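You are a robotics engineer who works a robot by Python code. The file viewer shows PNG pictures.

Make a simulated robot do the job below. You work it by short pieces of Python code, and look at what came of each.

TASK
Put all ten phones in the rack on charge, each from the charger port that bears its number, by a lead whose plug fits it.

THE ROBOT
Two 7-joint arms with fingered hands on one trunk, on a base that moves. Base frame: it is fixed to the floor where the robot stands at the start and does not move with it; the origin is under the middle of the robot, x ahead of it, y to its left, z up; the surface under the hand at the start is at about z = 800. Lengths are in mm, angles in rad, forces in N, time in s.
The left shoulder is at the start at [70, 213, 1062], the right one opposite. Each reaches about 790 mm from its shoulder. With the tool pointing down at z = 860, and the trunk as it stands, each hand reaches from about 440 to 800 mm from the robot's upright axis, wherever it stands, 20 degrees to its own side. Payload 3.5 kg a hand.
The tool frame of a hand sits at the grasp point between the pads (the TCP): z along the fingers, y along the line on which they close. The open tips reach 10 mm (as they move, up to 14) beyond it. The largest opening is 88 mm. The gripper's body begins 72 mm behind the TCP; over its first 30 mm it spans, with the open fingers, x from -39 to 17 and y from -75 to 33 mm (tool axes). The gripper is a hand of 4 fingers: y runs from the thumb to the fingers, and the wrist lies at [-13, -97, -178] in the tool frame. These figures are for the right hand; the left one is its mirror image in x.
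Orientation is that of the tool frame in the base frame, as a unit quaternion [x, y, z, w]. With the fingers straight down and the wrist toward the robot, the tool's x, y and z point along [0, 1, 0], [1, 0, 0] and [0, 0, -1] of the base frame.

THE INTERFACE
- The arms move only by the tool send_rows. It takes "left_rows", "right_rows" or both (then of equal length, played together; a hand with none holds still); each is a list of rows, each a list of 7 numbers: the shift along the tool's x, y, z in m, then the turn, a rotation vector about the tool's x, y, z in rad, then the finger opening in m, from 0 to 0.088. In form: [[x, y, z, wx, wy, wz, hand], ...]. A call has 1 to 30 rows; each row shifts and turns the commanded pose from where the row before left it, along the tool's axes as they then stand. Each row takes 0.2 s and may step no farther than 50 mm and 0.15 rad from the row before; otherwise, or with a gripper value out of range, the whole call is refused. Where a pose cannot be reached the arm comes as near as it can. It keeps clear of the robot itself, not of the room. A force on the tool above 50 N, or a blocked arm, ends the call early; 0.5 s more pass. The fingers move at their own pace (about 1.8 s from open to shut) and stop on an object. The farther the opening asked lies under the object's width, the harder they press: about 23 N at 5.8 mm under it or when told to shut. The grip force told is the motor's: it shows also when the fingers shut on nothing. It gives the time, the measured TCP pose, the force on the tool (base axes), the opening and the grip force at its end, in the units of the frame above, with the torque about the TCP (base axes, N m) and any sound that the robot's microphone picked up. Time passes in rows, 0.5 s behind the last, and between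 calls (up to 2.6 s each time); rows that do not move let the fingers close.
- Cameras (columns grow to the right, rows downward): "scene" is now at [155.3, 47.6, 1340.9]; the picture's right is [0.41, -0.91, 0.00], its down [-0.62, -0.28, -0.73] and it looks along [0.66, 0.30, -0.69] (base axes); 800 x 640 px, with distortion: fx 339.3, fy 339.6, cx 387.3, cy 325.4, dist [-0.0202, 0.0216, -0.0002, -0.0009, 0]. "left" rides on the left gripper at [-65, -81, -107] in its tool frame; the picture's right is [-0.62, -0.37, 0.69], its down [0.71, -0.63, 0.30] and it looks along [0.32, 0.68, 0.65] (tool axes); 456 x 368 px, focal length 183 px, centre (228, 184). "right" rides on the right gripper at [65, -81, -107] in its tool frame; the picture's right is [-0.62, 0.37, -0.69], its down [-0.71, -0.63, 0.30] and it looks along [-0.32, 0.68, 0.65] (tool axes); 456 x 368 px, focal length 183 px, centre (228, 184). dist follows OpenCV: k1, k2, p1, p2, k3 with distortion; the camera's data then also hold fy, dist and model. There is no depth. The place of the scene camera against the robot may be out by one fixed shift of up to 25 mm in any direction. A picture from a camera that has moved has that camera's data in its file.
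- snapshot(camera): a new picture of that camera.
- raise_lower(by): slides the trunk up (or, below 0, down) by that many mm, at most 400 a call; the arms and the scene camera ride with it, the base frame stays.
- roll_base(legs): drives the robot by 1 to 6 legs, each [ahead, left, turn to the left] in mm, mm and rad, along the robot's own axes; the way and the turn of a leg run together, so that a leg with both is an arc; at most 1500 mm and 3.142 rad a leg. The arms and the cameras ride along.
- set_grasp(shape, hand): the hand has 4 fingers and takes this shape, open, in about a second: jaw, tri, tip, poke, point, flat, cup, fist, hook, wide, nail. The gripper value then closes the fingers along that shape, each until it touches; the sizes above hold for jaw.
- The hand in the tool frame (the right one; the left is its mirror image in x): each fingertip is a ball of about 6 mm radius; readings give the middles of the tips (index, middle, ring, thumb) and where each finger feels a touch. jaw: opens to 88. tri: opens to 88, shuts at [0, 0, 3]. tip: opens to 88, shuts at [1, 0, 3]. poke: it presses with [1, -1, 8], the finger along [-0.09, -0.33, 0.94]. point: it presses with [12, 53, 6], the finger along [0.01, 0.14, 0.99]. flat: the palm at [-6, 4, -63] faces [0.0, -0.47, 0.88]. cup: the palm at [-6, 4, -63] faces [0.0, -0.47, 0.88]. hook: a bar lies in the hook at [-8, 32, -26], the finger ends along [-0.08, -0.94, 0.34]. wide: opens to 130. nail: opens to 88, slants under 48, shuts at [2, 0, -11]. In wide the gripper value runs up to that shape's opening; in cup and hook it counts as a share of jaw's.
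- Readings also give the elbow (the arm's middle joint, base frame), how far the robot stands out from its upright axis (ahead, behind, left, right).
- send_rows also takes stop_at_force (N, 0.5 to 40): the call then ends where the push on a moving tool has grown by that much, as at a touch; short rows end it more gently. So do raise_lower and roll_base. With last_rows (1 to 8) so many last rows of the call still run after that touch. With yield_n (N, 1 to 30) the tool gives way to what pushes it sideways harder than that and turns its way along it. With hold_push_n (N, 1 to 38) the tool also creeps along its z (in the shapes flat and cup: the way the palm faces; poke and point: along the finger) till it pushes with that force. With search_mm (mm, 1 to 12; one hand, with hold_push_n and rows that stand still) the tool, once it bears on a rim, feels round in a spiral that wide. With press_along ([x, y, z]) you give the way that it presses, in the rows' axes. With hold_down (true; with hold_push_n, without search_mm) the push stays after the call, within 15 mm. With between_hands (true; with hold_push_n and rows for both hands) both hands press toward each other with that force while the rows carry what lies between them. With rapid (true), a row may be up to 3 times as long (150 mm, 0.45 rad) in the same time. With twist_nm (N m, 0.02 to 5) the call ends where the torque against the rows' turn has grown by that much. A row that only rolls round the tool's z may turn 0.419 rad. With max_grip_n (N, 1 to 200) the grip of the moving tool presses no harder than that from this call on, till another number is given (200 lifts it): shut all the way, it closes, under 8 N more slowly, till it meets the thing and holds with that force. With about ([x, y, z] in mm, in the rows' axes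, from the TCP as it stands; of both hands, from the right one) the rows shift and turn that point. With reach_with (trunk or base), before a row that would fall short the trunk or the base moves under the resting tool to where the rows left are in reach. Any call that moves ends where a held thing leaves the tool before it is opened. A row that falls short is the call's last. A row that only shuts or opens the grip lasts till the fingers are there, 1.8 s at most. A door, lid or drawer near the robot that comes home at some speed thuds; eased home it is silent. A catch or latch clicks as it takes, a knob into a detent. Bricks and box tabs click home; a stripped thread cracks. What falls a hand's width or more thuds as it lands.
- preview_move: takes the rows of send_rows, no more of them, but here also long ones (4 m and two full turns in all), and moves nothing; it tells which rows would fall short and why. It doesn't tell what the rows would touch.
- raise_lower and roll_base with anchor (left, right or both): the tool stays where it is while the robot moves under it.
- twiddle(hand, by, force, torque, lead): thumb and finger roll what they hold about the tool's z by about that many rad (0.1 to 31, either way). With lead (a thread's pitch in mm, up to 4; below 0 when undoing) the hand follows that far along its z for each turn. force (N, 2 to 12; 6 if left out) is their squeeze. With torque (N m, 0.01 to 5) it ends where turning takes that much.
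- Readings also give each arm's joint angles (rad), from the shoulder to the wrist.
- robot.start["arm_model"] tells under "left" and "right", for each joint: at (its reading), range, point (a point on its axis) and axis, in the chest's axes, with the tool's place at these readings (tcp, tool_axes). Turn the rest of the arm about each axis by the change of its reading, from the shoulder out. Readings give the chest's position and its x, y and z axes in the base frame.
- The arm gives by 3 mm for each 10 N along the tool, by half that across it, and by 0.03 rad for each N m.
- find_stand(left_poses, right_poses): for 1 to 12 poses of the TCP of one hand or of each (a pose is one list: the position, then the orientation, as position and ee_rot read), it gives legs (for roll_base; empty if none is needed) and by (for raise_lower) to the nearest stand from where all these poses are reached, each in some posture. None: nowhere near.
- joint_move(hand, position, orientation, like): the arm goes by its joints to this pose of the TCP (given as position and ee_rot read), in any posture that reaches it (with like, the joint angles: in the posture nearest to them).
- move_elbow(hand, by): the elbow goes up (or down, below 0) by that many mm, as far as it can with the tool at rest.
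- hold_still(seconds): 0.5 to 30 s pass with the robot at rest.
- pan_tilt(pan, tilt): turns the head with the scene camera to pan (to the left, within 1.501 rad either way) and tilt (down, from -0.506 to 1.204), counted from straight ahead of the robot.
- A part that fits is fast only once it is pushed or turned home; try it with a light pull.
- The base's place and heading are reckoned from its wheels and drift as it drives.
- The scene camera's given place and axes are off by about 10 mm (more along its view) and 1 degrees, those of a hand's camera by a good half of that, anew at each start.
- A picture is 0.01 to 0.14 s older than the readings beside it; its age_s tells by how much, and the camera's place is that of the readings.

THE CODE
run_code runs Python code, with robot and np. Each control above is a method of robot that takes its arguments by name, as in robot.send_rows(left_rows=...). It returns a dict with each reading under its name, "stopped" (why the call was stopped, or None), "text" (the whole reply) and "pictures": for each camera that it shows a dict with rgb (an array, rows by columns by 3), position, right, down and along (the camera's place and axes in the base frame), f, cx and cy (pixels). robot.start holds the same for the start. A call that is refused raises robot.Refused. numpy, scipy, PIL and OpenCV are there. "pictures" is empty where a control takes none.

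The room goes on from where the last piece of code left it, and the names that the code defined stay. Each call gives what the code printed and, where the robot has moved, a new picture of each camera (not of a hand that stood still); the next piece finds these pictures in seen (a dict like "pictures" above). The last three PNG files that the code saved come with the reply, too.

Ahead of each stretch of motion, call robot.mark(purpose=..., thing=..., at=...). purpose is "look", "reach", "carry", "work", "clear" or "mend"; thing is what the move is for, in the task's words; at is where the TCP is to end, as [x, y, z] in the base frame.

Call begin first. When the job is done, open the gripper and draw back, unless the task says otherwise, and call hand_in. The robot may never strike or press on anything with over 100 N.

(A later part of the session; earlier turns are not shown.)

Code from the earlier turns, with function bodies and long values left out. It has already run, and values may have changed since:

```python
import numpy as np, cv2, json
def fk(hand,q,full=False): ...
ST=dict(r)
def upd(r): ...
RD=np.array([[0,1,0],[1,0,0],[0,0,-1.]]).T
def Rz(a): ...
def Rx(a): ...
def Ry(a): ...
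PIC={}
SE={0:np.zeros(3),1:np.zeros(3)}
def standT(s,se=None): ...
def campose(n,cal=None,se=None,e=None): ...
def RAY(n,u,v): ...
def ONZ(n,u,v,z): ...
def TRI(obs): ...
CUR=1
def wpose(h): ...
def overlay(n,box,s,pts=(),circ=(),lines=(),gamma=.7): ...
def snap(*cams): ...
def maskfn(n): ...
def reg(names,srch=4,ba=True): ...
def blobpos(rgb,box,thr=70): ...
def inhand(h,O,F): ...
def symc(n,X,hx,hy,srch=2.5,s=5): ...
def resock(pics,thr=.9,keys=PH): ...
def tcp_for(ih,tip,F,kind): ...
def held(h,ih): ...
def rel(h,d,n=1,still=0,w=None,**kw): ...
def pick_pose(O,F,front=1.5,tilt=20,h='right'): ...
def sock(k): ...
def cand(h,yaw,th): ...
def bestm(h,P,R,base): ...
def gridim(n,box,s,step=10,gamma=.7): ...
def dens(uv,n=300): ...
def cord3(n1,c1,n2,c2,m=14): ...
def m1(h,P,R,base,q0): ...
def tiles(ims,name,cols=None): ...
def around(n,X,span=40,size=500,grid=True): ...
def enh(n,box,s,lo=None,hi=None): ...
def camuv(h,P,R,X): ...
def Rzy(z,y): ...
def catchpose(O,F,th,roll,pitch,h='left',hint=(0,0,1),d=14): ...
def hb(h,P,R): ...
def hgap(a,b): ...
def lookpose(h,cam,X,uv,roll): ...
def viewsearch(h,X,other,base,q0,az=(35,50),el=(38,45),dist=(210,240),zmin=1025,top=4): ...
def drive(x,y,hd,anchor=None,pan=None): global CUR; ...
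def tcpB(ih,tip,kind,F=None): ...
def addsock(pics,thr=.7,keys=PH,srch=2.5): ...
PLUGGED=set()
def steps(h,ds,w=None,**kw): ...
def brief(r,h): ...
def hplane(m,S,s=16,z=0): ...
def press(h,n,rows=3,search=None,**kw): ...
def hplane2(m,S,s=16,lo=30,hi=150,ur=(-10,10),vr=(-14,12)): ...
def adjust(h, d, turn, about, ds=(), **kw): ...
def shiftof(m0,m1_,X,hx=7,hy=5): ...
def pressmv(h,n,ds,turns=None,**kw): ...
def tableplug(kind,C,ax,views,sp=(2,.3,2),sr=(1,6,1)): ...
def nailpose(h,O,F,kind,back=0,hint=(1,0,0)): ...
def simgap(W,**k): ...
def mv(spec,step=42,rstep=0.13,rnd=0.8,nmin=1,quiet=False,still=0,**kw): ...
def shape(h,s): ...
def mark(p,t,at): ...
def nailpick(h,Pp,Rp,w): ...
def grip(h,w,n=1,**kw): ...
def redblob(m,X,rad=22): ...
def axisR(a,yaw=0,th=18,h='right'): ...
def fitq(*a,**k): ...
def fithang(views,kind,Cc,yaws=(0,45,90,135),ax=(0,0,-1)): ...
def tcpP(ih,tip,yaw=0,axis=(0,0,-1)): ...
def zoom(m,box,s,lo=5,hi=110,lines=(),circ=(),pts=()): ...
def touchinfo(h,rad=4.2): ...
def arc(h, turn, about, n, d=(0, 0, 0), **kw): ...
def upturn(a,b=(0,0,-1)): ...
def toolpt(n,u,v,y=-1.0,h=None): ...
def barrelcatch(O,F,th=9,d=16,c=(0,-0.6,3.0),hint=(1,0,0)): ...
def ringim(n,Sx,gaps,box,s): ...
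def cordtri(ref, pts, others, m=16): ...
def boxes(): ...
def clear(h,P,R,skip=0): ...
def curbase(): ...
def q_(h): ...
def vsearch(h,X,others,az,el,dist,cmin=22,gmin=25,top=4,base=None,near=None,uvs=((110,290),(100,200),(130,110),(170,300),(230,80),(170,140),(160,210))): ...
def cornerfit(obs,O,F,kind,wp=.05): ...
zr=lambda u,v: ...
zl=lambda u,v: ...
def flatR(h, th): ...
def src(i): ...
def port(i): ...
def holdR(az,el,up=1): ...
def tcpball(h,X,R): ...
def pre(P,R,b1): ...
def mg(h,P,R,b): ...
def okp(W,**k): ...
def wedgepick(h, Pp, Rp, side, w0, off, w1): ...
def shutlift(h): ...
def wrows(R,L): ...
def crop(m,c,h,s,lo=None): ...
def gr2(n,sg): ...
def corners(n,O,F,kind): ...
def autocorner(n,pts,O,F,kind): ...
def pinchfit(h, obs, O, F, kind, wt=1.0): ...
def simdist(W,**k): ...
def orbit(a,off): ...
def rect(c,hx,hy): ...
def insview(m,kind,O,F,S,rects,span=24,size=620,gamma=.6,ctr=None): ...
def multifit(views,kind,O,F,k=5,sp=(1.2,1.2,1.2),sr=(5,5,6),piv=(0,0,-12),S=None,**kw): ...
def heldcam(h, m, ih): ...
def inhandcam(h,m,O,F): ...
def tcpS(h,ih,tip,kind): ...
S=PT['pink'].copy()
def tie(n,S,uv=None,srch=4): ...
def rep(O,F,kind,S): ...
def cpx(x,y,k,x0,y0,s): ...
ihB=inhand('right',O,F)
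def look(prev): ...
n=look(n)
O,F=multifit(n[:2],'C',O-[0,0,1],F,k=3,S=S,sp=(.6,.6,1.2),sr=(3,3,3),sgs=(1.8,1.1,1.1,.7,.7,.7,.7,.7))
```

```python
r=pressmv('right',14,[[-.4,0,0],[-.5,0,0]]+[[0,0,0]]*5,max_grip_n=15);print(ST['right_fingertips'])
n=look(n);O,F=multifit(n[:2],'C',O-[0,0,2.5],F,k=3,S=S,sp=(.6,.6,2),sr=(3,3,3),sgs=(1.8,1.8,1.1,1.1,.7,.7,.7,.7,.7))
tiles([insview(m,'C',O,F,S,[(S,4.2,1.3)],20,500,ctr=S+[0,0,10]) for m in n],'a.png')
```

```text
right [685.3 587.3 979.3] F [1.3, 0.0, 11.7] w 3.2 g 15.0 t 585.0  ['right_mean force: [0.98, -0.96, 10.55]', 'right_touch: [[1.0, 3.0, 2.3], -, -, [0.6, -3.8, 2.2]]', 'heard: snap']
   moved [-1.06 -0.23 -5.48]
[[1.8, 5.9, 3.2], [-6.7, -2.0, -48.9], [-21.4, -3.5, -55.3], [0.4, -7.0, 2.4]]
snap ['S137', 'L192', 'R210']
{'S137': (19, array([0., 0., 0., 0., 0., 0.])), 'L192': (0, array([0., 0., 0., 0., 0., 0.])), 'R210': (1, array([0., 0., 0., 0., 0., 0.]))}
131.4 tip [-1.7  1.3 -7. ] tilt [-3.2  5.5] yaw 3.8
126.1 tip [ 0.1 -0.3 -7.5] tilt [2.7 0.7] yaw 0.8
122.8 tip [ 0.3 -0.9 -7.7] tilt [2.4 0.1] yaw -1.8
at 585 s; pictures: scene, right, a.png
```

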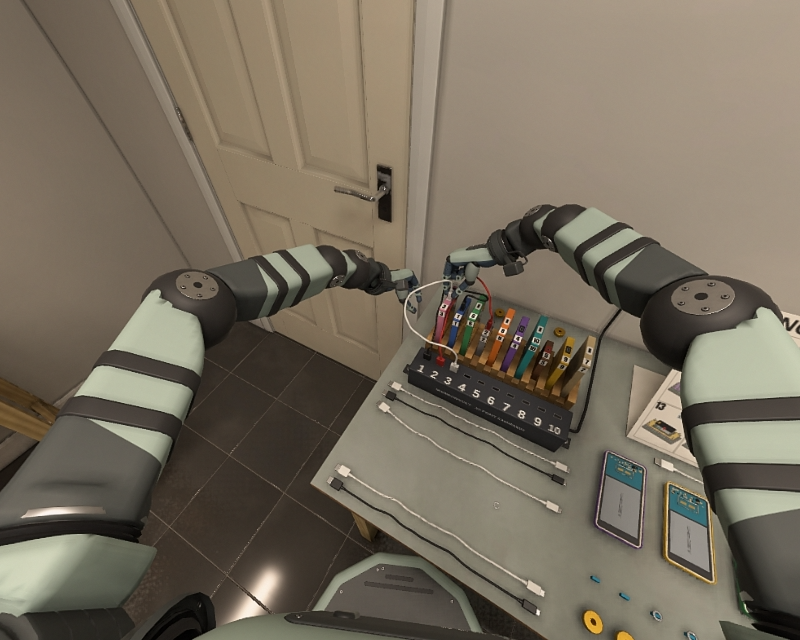

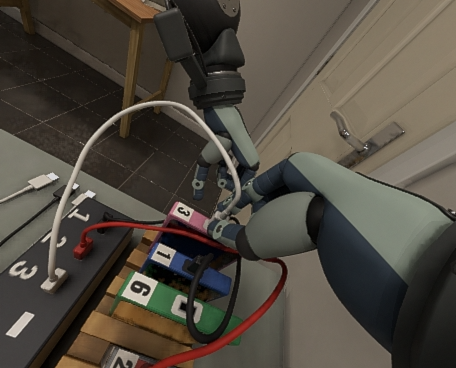

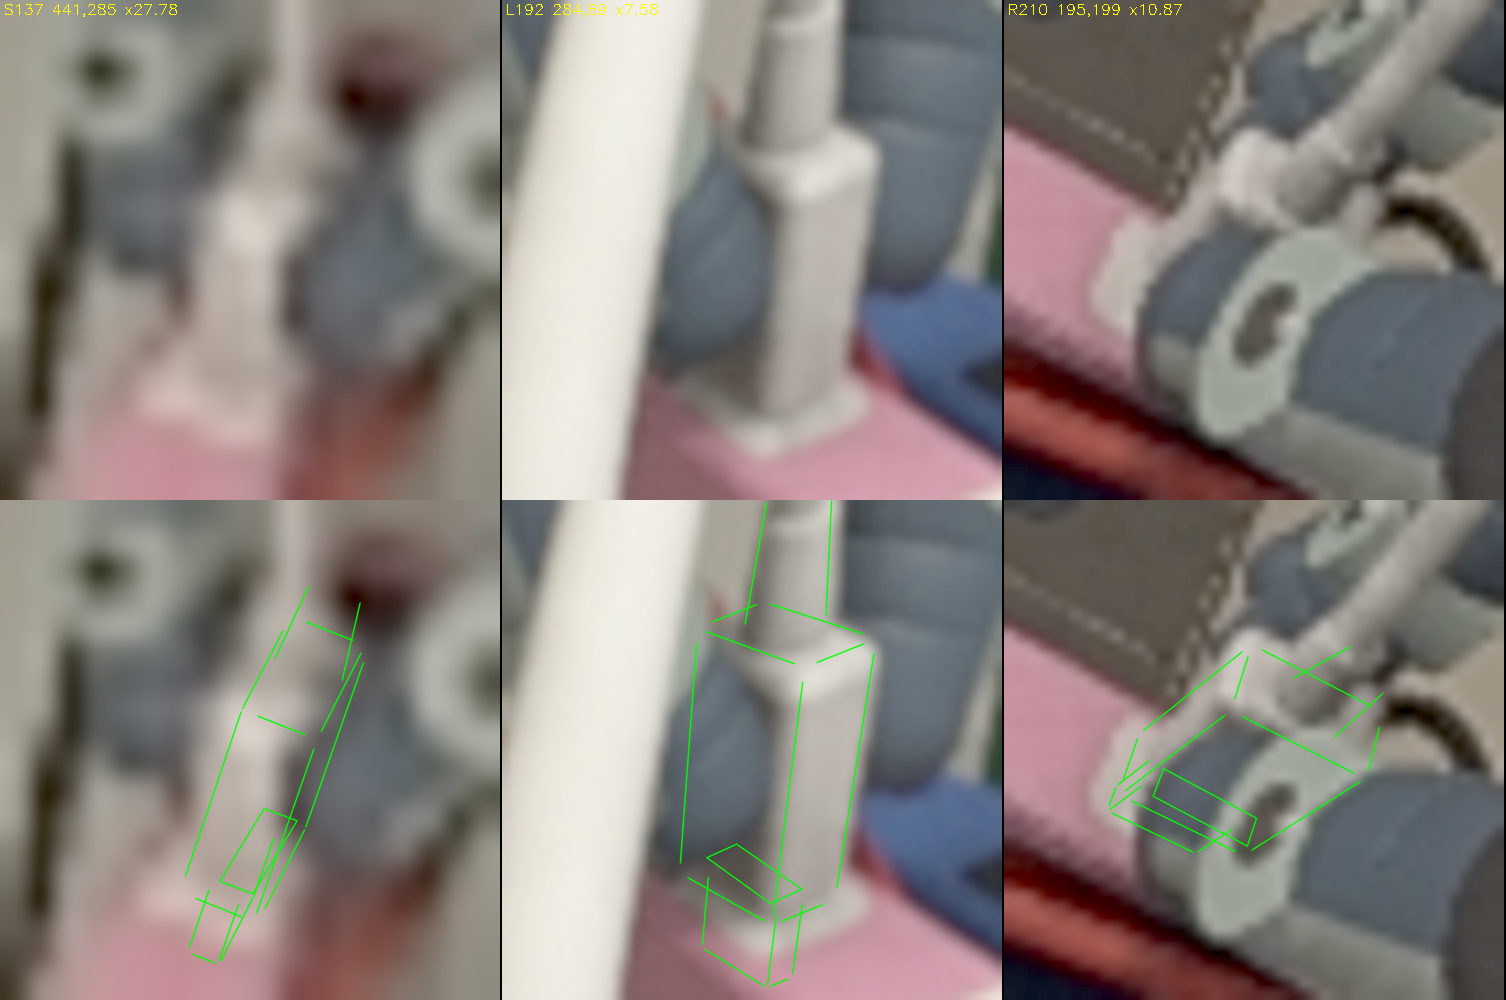

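```python
r=steps('right',[[1,.4,4],[1,.4,3.5],[0,0,2.5],[0,0,0],[0,0,0],[0,0,0]])
m=look(n);PLUGGED.add('pink');DONE={'pink':3,'blue':1,'grey':2}
Rd=cand('left',-90,-29);Pd=np.array([887,90,813.])-Rd@[-5,49,2];print(Rd.T,Pd,Pd+Rd@[13,-97,-178])
Rn=Rz(-25)@RD;Pn=np.array([850,232,797.])
for bb in [(120,0,1100,-30),(120,60,1100,-30),(120,60,1209,-30),(120,60,1150,-45),(120,120,1150,-45),(140,100,1150,-35),(140,100,1080,-35),(120,150,1120,-55),(100,100,1120,-45)]:
    print(bb,mg('left',Pd,Rd,bb),mg('left',Pd+[-37,142,0],Rd,bb),mg('left',Pn,Rn,bb),mg('left',[830,300,1150],Rz(-40)@Ry(-20)@Rx(25)@RD,bb))
tiles([overlay(k,(285,60,365,140),7) for k in(n[1],m[1])],'a.png')
```

```text
right [685.9 587.7 980.7] F [0.7, 0.0, -2.2] w 2.6 g 15.0 t 586.2  ['right_mean force: [0.46, 0.13, -2.21]', 'right_touch: [[0.3, 2.8, 2.3], -, -, [-0.4, -4.2, 2.7]]']
   moved [0.93 0.36 1.78]
snap ['S138', 'L193', 'R211']
{'S138': (19, array([0., 0., 0., 0., 0., 0.])), 'L193': (0, array([0., 0., 0., 0., 0., 0.])), 'R211': (1, array([0., 0., 0., 0., 0., 0.]))}
[[ 0.87  0.02  0.48]
 [ 0.02 -1.    0.  ]
 [ 0.48  0.01 -0.87]] [889.23 139.07 817.17] [812.01 234.25 979.16]
(120, 0, 1100, -30) 0.8 0.72 0.91 0.29
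(120, 60, 1100, -30) 0.82 0.72 1.02 0.34
(120, 60, 1209, -30) 0.52 0.58 0.98 0.46
(120, 60, 1150, -45) 0.75 0.61 0.88 0.25
(120, 120, 1150, -45) 0.78 0.63 0.86 0.33
(140, 100, 1150, -35) 0.81 0.7 1.06 0.35
(140, 100, 1080, -35) 0.78 0.61 0.83 0.28
(120, 150, 1120, -55) 0.67 0.4 0.73 0.24
(100, 100, 1120, -45) 0.78 0.61 0.88 0.3
at 586 s; pictures: scene, a.png
```

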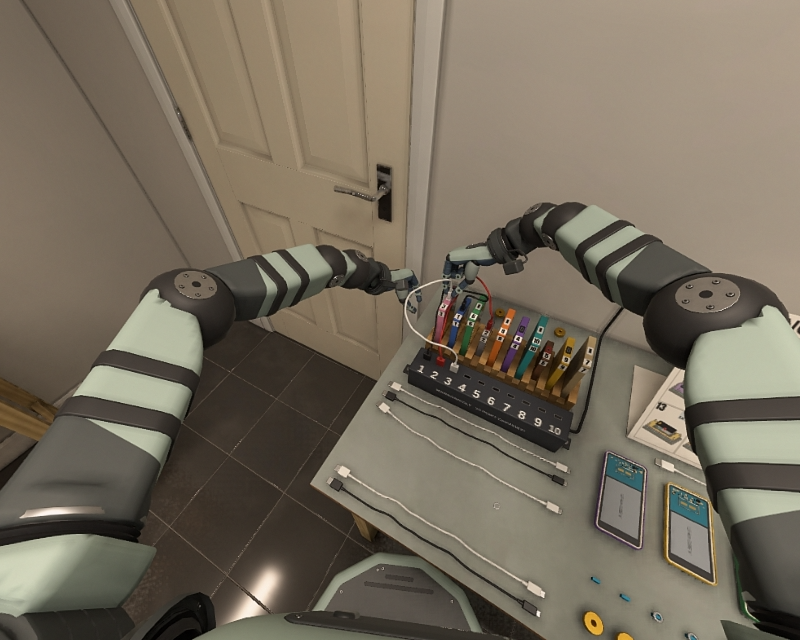

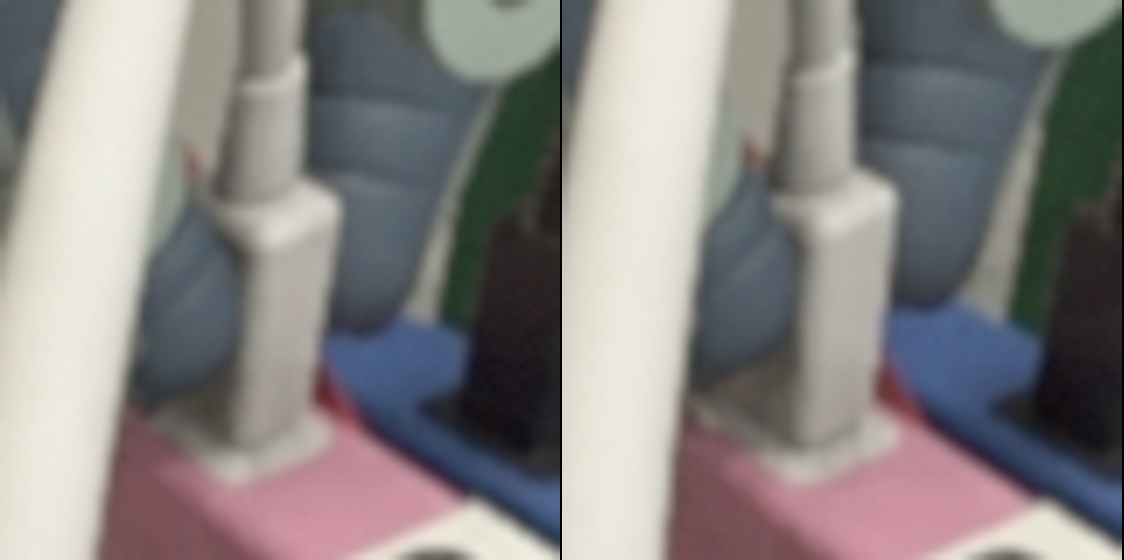

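```python
mark('clear','phone plug in phone 3',[530,324,1060])
r=steps('right',[[0,0,-1.3],[0,0,0],[0,0,0]],w=17)
b=curbase()
def relp(p,R,b): return np.r_[b[:2],0]+Rz(b[3])@np.array(p,float),Rz(b[3])@R
P,R=wpose('right');P2,R2=wpose('left');Pr,Rr=relp([420,-230,1060],Rz(20)@Ry(-15)@RD,b);Pl,Rl=relp([440,290,1110],Rz(-40)@RD,b)
W={'right':[(P-30*R[:,2],R,20,14),(P-75*R[:,2]+[-10,-25,0],R,24),(np.array([620,430,1090.]),Rz(70)@RD,26),(Pr,Rr,26)],'left':[(P2+[-5,45,15],R2,30,22),(np.array([560,770,1020.]),Rz(0)@Rx(-12)@RD,60),(Pl,Rl,88)]}
simgap(W)
B2=(112,85,-30);bb=(112,85,1209,-30);s=bestm('left',Pd,Rd,bb)[0];print(s['margin'],s['elbow'].round(),s['wrist'].round(),s['q'].round(2))
if okp(W):
    r=mv(W);n=snap('scene');reg(n)
    tiles([around(n[0],np.array([640,540,950.]),130,700,False)],'a.png')
```

```text
right [685.6 587.2 980.9] F [-0.2, 0.2, 0.0] w 16.8 g 0.0 t 587.3  ['right_mean force: [0.16, -0.08, -0.53]']
   moved [-0.28 -0.99  0.08]
gaps [61, 77, 101, 138, 175, 211, 250, 292, 329, 363, 400, 434, 451]
0.44789391188501104 [ 557.  267. 1120.] [812. 234. 979.] [ 1.28  0.67  0.72  0.48 -0.3  -0.59 -1.88]
right [ 567.   350.1 1059.2] F [0.5, -0.2, 0.2] w 27.0 g 0.1 t 591.0  []
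   err [-2.   2.6 -1. ] [-0.4  0.2 -0.2] q [2.5, 1.4, 0.8, 2.5, 0.8, 0.4, -0.9]
left [ 362.1  823.9 1111.6] F [0.0, 0.6, -0.2] w 82.5 g 0.0 t 591.0  []
   err [-0.7 -2.4  1.9] [ 0.2 -0.1  0.3] q [2.8, 1.3, 0.7, 2.1, 1.0, -0.3, -1.4]
snap ['S139']
{'S139': (19, array([-0.3, -0.1,  0. ,  0.5, -2.1,  0.4]))}
at 591 s; pictures: scene, right, left, a.png
```

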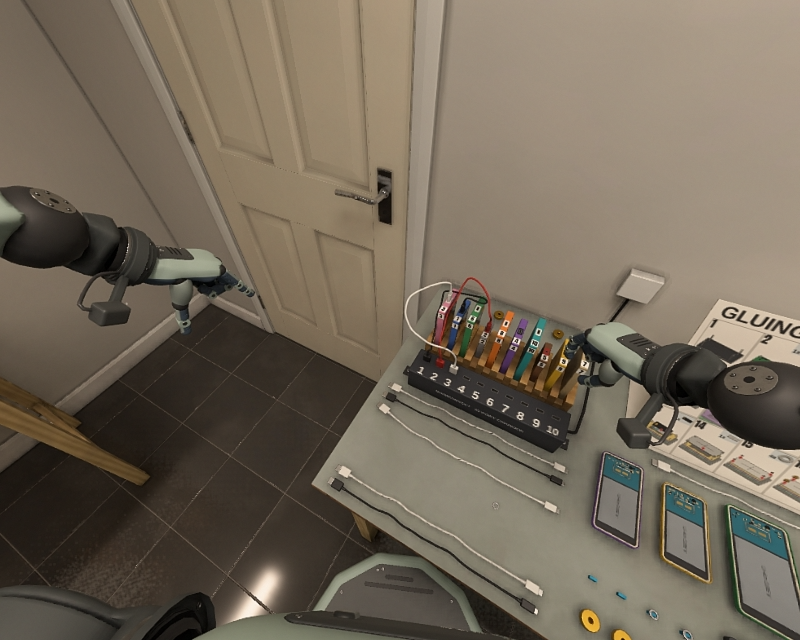

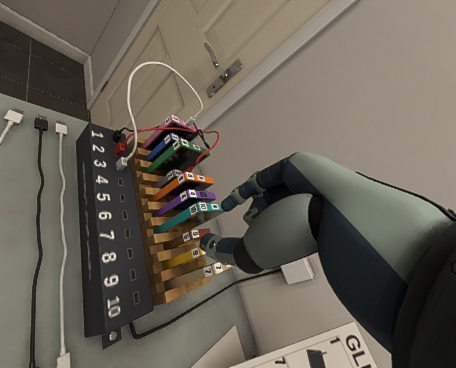

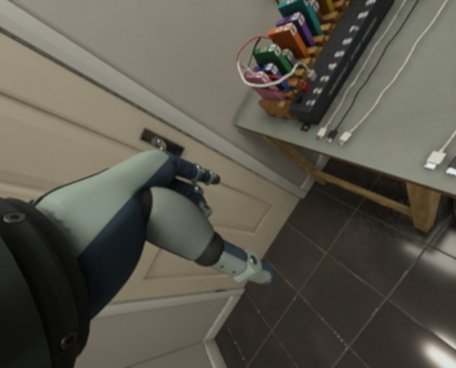

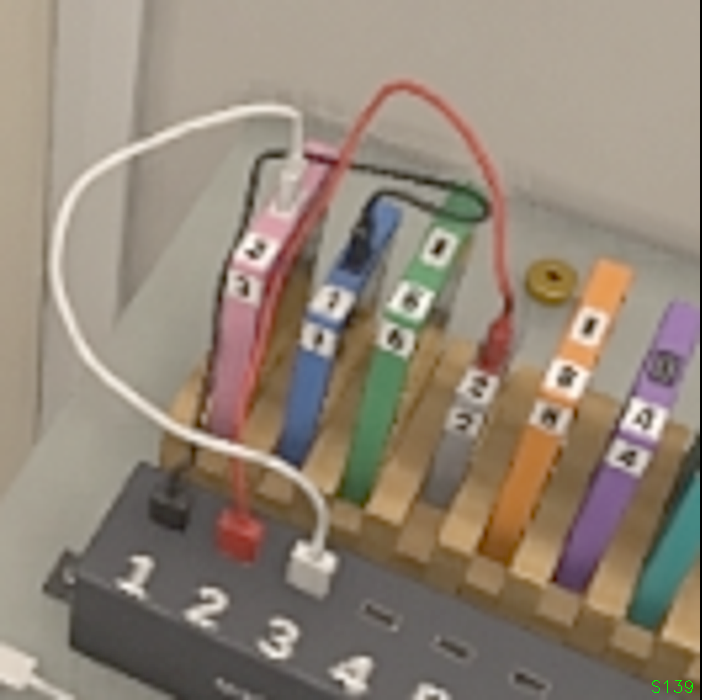

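```python
def segd(a,b,c,d,k=40):
    A=a+(b-a)*np.linspace(0,1,k)[:,None];C=c+(d-c)*np.linspace(0,1,k)[:,None];return np.linalg.norm(A[:,None]-C[None],axis=2).min()
E0,E1=np.array([667,178,801.]),np.array([814,178,1065.]);Bg0,Bg1=np.array([655,311,962.]),np.array([733,311,962.])
for bb in [(112,85,1209,-30),(112,150,1209,-35),(125,180,1209,-40),(125,220,1209,-45),(125,220,1150,-45),(130,260,1150,-45),(130,200,1150,-35)]:
    o=[]
    for P_,R_ in((Pd,Rd),(Pd+[-37,142,0],Rd),(Pn,Rn)):
        s=bestm('left',P_,R_,bb)
        o.append((round(s[0]['margin'],2),s[0]['elbow'].round().tolist(),round(segd(s[0]['elbow'],s[0]['wrist'],E0,E1)),round(segd(s[0]['elbow'],s[0]['wrist'],Bg0,Bg1))) if s else None)
    print(bb,[str(x).replace('np.float64','') for x in o])
```

```text
(112, 85, 1209, -30) ['((0.45), [557.0, 267.0, 1120.0], 60, 87)', '((0.58), [538.0, 352.0, 1136.0], 197, 73)', '((0.95), [561.0, 313.0, 1184.0], 106, 42)']
(112, 150, 1209, -35) ['((0.56), [576.0, 292.0, 1138.0], 63, 87)', '((0.75), [568.0, 376.0, 1170.0], 198, 77)', '((1.06), [576.0, 354.0, 1188.0], 106, 41)']
(125, 180, 1209, -40) ['((0.78), [606.0, 287.0, 1170.0], 63, 94)', '((0.73), [597.0, 382.0, 1196.0], 198, 78)', '((1.21), [607.0, 337.0, 1217.0], 106, 44)']
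(125, 220, 1209, -45) ['((0.84), [616.0, 291.0, 1179.0], 63, 95)', '((0.73), [611.0, 389.0, 1207.0], 198, 79)', '((1.22), [610.0, 392.0, 1200.0], 106, 42)']
(125, 220, 1150, -45) ['((0.86), [616.0, 290.0, 1179.0], 63, 95)', '((0.69), [608.0, 382.0, 1203.0], 198, 79)', '((1.02), [595.0, 440.0, 1148.0], 106, 37)']
(130, 260, 1150, -45) ['((0.91), [617.0, 305.0, 1178.0], 65, 93)', '((0.72), [616.0, 392.0, 1210.0], 198, 79)', '((1.05), [612.0, 443.0, 1162.0], 106, 38)']
(130, 200, 1150, -35) ['((0.91), [601.0, 304.0, 1162.0], 64, 90)', '((0.76), [594.0, 393.0, 1195.0], 198, 79)', '((1.15), [593.0, 409.0, 1175.0], 106, 39)']
at 591 s; pictures: none, as the robot has not moved
```

```python
mark('reach','red lead for phone 5',[887,139,817])
r=drive(115,190,-40);r=upd(robot.pan_tilt(pan=0.65,tilt=0.75));shape('left','nail')
n=snap('scene','left','right');reg(n,srch=16);reg(n);print(SE[CUR],wpose('left'),ST['left_fingertips'])
tiles([around(n[0],np.array([820,200,900.]),220,900),overlay(n[1],(0,0,456,368),2)],'a.png')
```

```text
left [631.5, 116.1, 1113.4] [0.997, 0.079, 0.003, 0.0] F [0.2, -0.1, 0.1] T [0.03, -0.01, -0.03] w 82.5 g 0.2 q [2.756, 1.26, 0.71, 2.054, 1.012, -0.342, -1.372] elb [533.1, 469.5, 1304.1]
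right [277.8, -256.5, 1058.9] [0.819, 0.56, 0.071, 0.104] F [-0.8, 0.7, 0.3] T [-0.02, -0.01, 0.0] w 27.0 g 0.0 q [2.496, 1.367, 0.815, 2.503, 0.843, 0.37, -0.916] elb [-123.0, -264.6, 1268.1]
t 594.1 stopped None []
stand 5 [108.7  191.8   -0.73]
snap ['S140', 'L194', 'R212']
{'S140': (12, array([ 0. , -0.1, -0.1,  0.1, -0.3,  0.1])), 'L194': (0, array([0., 0., 0., 0., 0., 0.])), 'R212': (0, array([0., 0., 0., 0., 0., 0.]))}
{'S140': (14, array([ 0. , -0.2, -0.2,  0.3, -0.7,  0.5])), 'L194': (0, array([0., 0., 0., 0., 0., 0.])), 'R212': (0, array([0., 0., 0., 0., 0., 0.]))}
[-4.12 -7.91 20.49] (array([ 629.28,  119.6 , 1113.95]), array([[ 0.98,  0.18,  0.  ],
       [ 0.18, -0.98,  0.  ],
       [ 0.  , -0.  , -1.  ]])) [[0.2, 48.9, 2.3], [7.4, -3.1, -39.7], [21.0, -6.3, -46.2], [-0.5, -50.3, 0.6]]
at 596 s; pictures: scene, right, left, a.png
```

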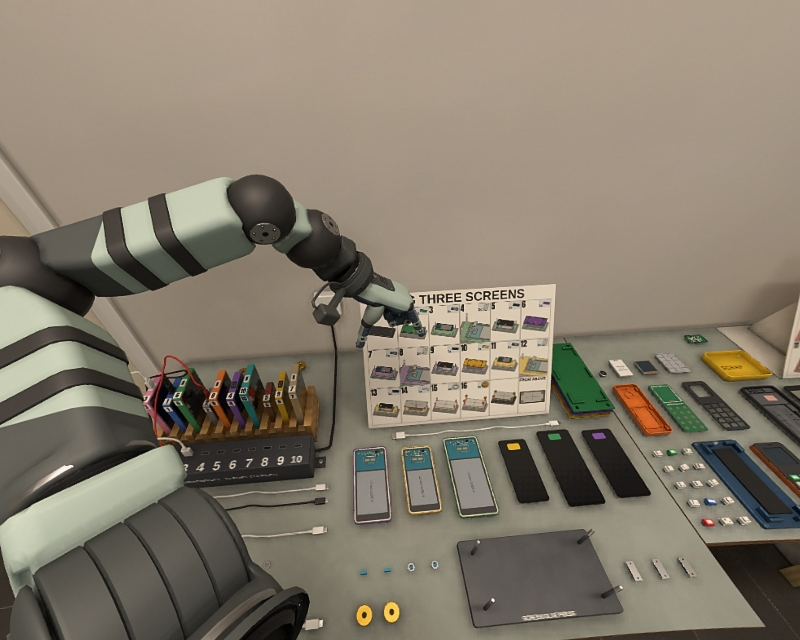

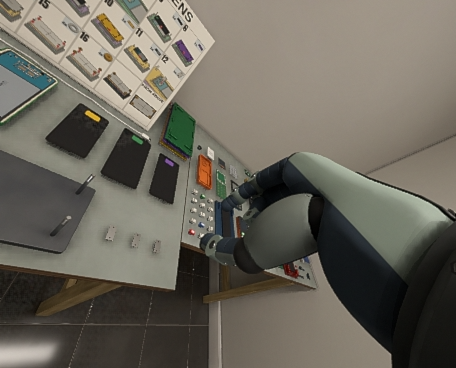

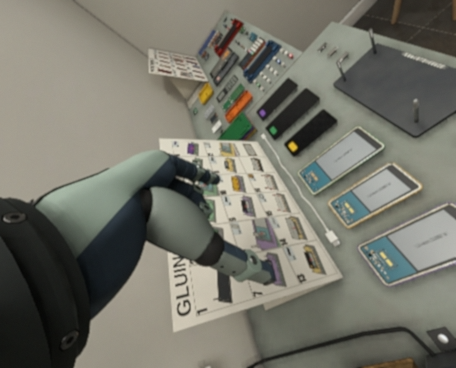

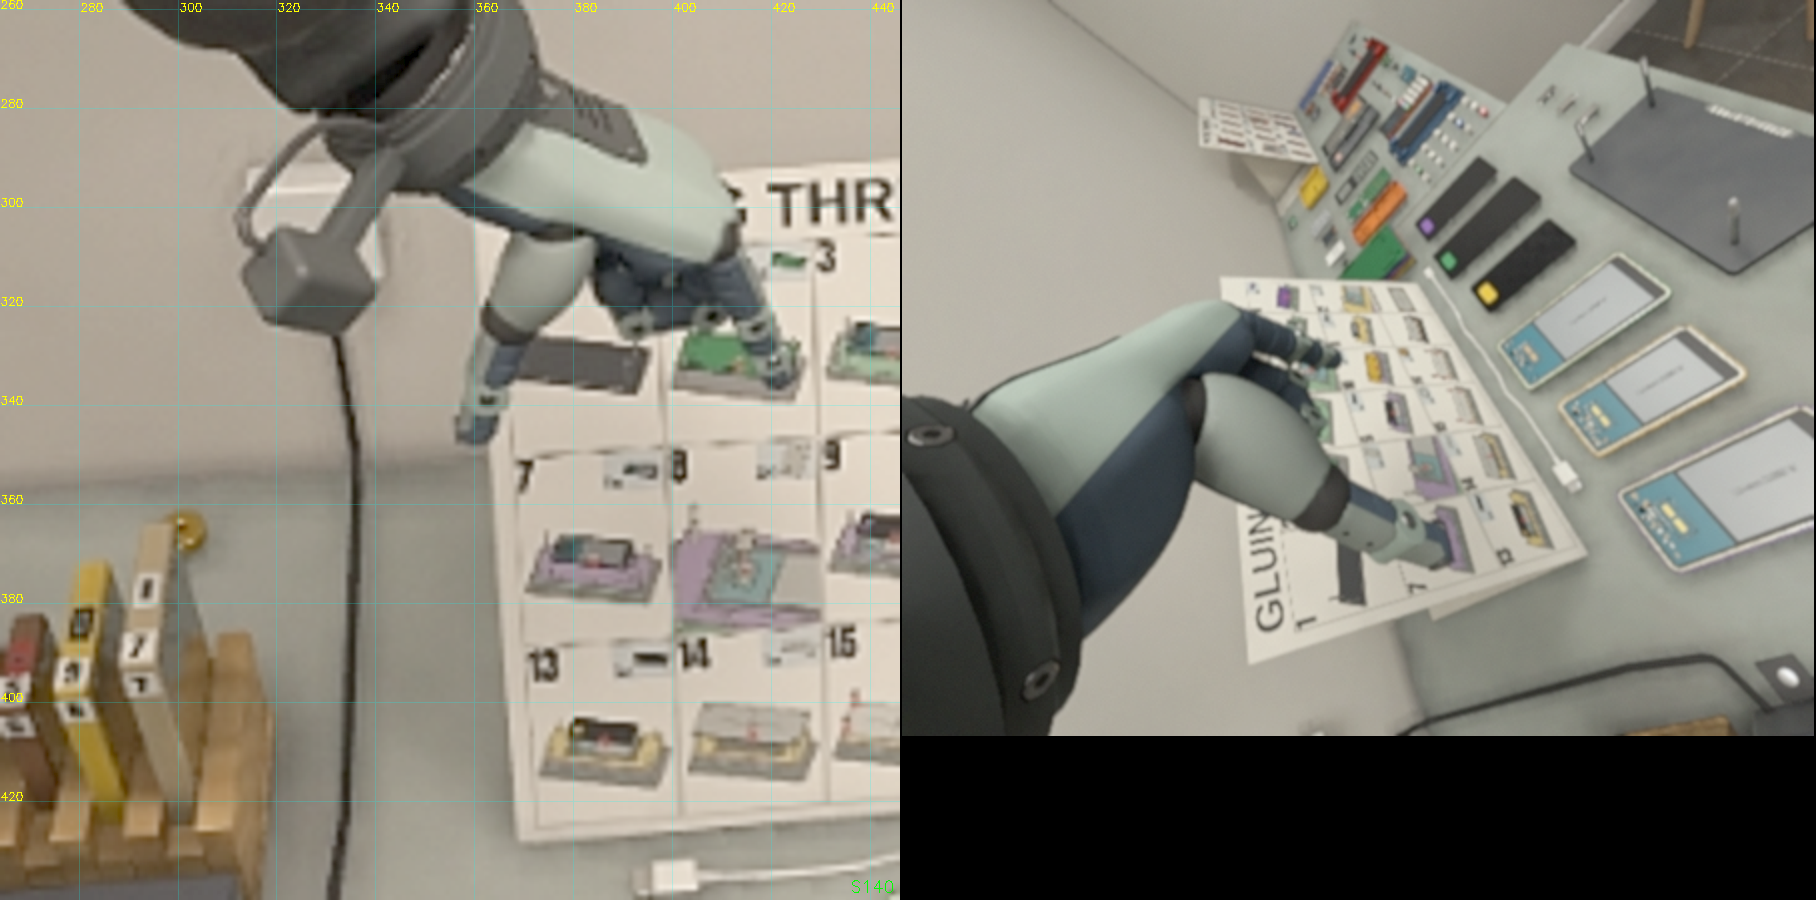

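```python
P,R=wpose('left');Pe=np.array([835,262,935.])
W={'left':[(np.array([700,235,1115.]),cand('left',-86,-12),88),(np.array([800,275,1040.]),Rd,88),(Pe,Rd,88,26)]}
if okp(W,step=36):
    r=mv(W,step=36,still=1);n=snap('scene','left');reg(n,srch=6);print(ST['left_elbow'])
    tiles([around(n[0],np.array([820,220,900.]),200,800),gridim(n[1],(150,90,400,340),3.8,20,gamma=.6)],'a.png')
```

```text
left [835.9 265.9 934.5] F [-0.4, -0.3, -0.5] w 82.5 g 0.1 t 599.6  []
   err [ 0.9  3.9 -0.5] [ 0.2 -0.1  0.1] q [2.2, 1.5, 0.6, 1.4, 0.4, -0.3, -2.5]
snap ['S141', 'L195']
{'S141': (14, array([-0. , -0.1, -0.1,  0.4, -0.5,  0.5])), 'L195': (0, array([0., 0., 0., 0., 0., 0.]))}
[540.9, 490.5, 1220.8]
at 600 s; pictures: scene, left, a.png
```

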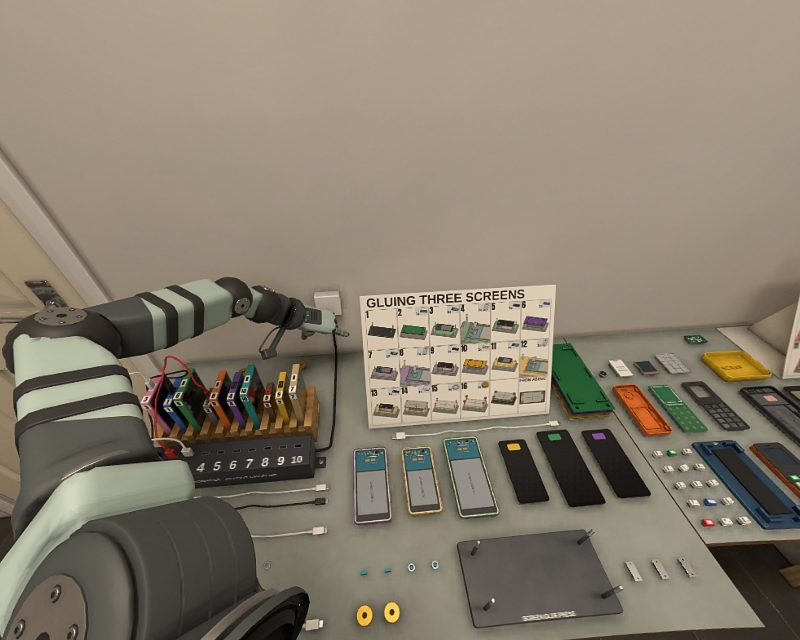

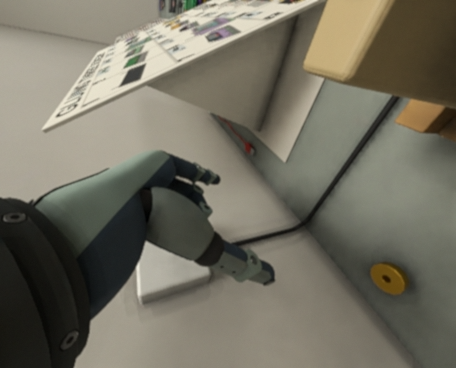

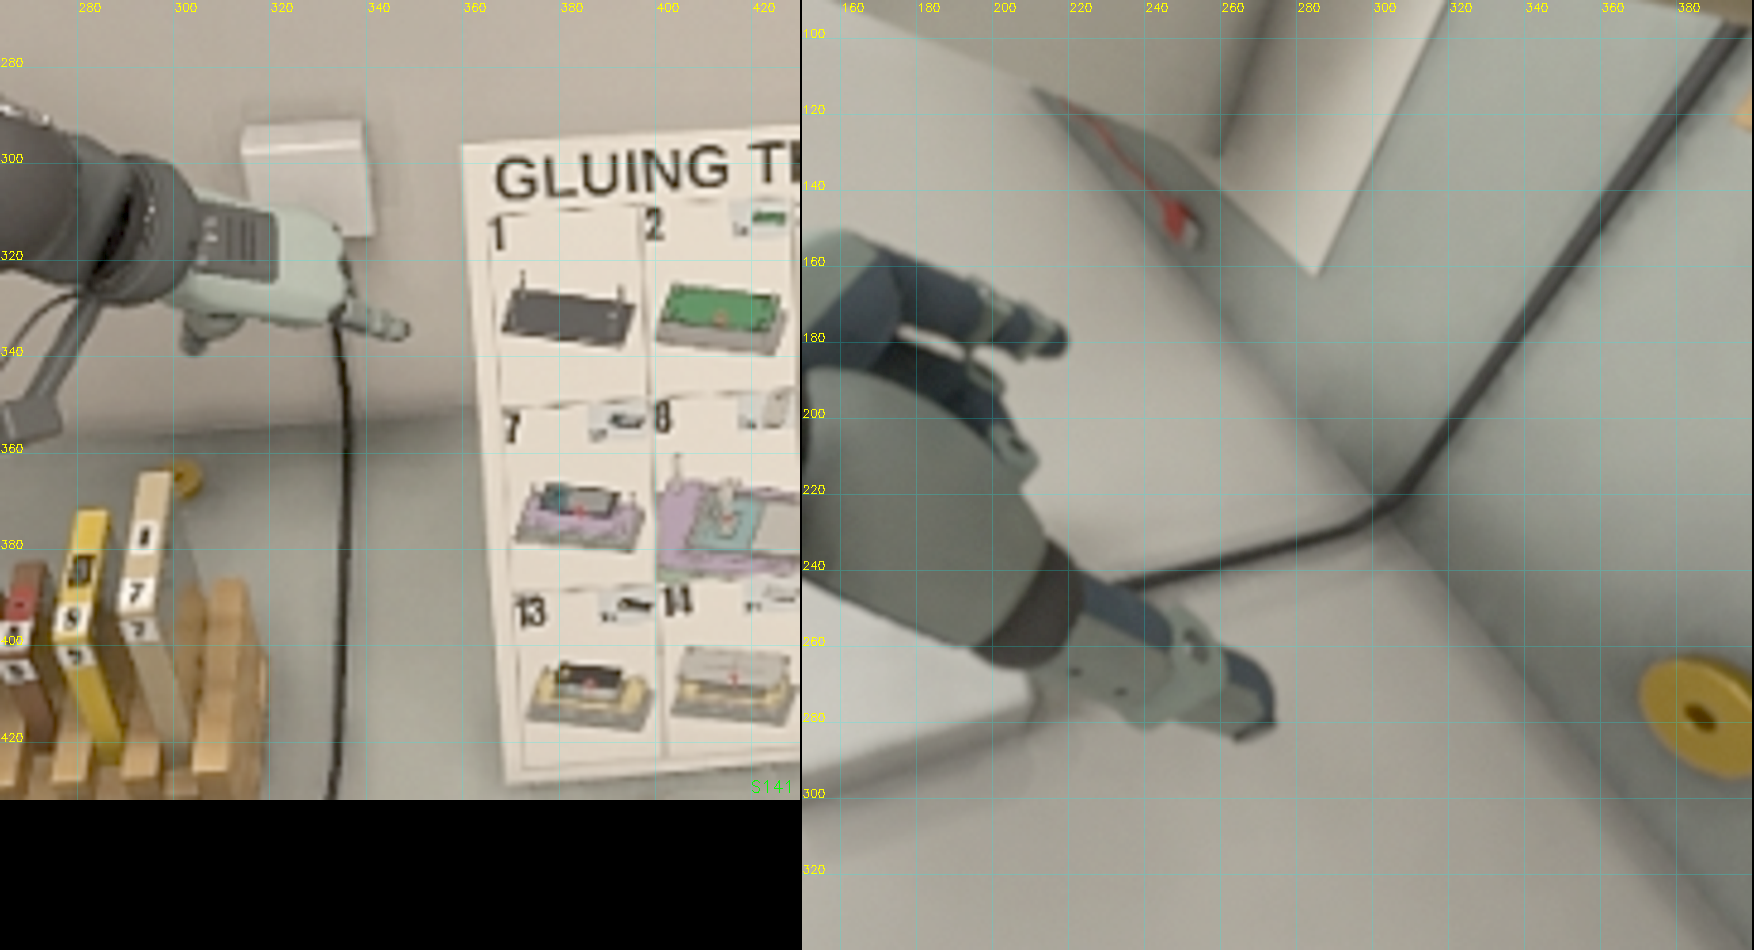

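```python
m=n[1];print('cam',campose(m)[1])
print('plug',ONZ(m,249,148.5,805),'tip',ONZ(m,253.5,154.5,804),'plate corner',ONZ(m,284.5,162.3,801.5),'strut foot',ONZ(m,260.5,131,802))
print('wall line',[ONZ(m,u,v,800).round() for u,v in((240,152),(280,200),(340,267),(390,325))])
print('mains',[ONZ(m,u,v,803).round() for u,v in((390,104),(340,175),(310,217))])
print('board top',TRI({m:(42.5,130.3),n[0]:(359.6,296.2),'L194':(173.5,331)}),'board foot',ONZ(n[0],369,428.5,801),'top right',TRI({n[0]:(555,285),'L194':(159,139)}))
print('box',TRI({m:(141.5,296),n[0]:(314,298.5)}),TRI({m:(210,275),n[0]:(317,316.8)}),'beige',TRI({m:(304,66),n[0]:(299.5,364.3)}),'nut',ONZ(m,387,279,806))
o,d=RAY(m,148,85);print('strut top',o+d*(92-o[1])/d[1])
tiles([gridim(m,(20,0,456,320),4.2,20,gamma=.6)],'a.png')
```

```text
cam [721.76 348.25 998.68]
plug [883.67  79.2  805.  ] tip [885.71  97.74 804.  ] plate corner [851.8  173.27 801.5 ] strut foot [840.57  92.   802.  ]
wall line [array([913.,  44., 800.]), array([909., 198., 800.]), array([900., 317., 800.]), array([898., 376., 800.])]
mains [array([738., 252., 803.]), array([813., 254., 803.]), array([883., 255., 803.])]
board top [ 808.24  175.62 1066.06] board foot [665.47 176.25 801.  ] top right [ 809.74 -230.1  1071.63]
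box [ 884.97  288.14 1008.29] [882.28 289.25 954.71] beige [723.8  310.06 963.87] nut [860.07 347.14 806.  ]
strut top [788.05  92.   983.18]
at 600 s; pictures: a.png
```

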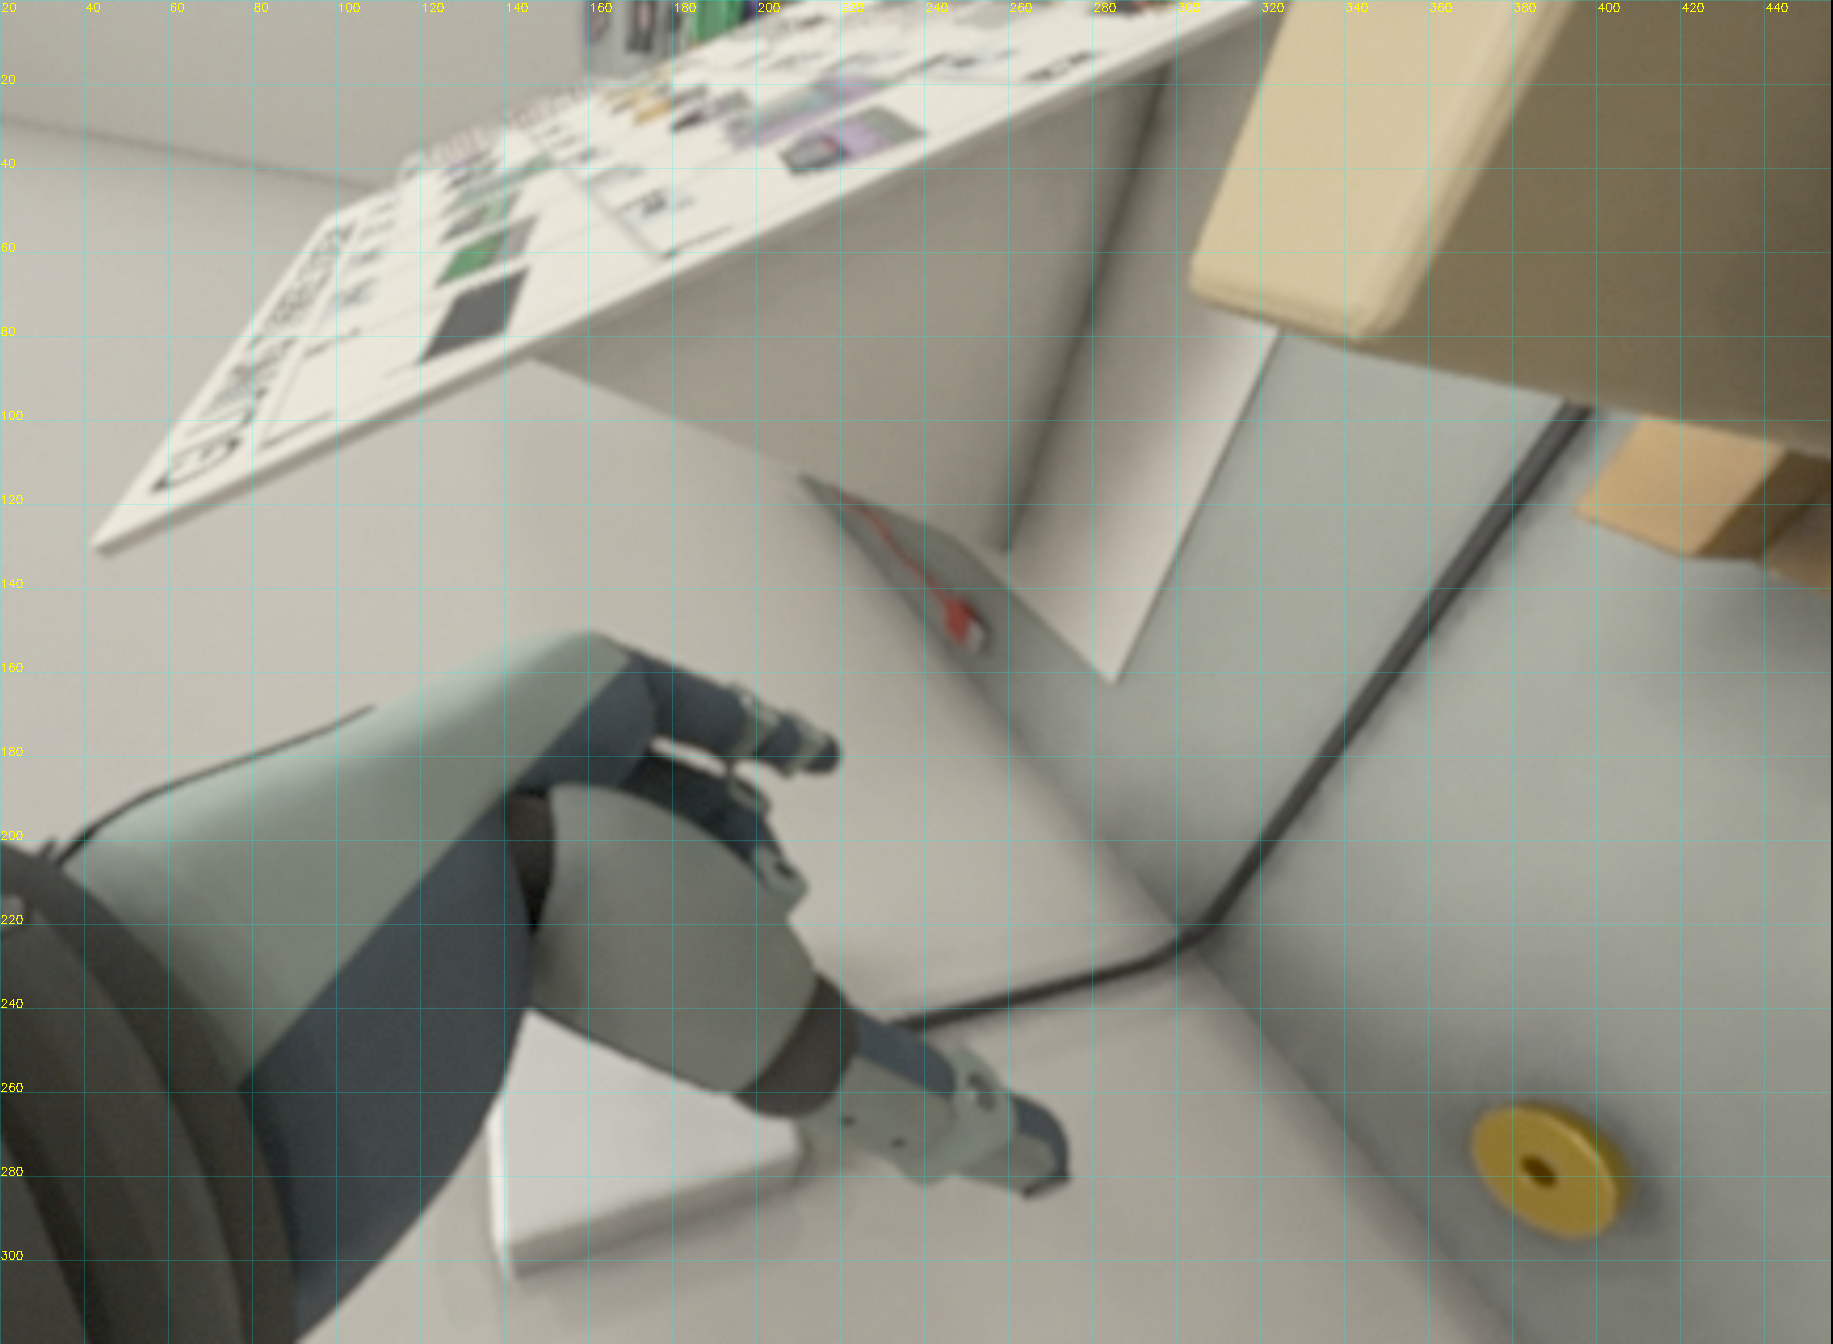

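```python
st=PIC['S140']['st'];q=np.array(st['left_joint angles']);p,Rr,pts=fk('left',q,True)
c=np.array(st['chest position']);Rc=np.array(st['chest axes']).T;Rs,ts=standT(CUR);pw=[Rs@(Rc@x+c)+ts for x in pts];print(np.round(pw))
P,R=PIC['S140']['hands']['left'];C,rr=hb('left',P,R)
im=overlay('S140',(0,150,460,380),4,circ=[(C[i],rr[i]) for i in range(len(rr))]+[(pw[i],45) for i in(3,4,5,6)],pts=pw)
tiles([im],'a.png');print(np.round((np.array(pw)-P)@R))
```

```text
[[ 255.  251. 1212.]
 [ 299.  302. 1212.]
 [ 361.  359. 1237.]
 [ 525.  470. 1305.]
 [ 591.  260. 1343.]
 [ 623.  220. 1292.]
 [ 629.  188. 1248.]]
[[-352. -193.  -99.]
 [-301. -237.  -99.]
 [-231. -284. -124.]
 [ -53. -371. -191.]
 [ -17. -154. -229.]
 [   8. -110. -178.]
 [  10.  -77. -134.]]
at 600 s; pictures: a.png
```

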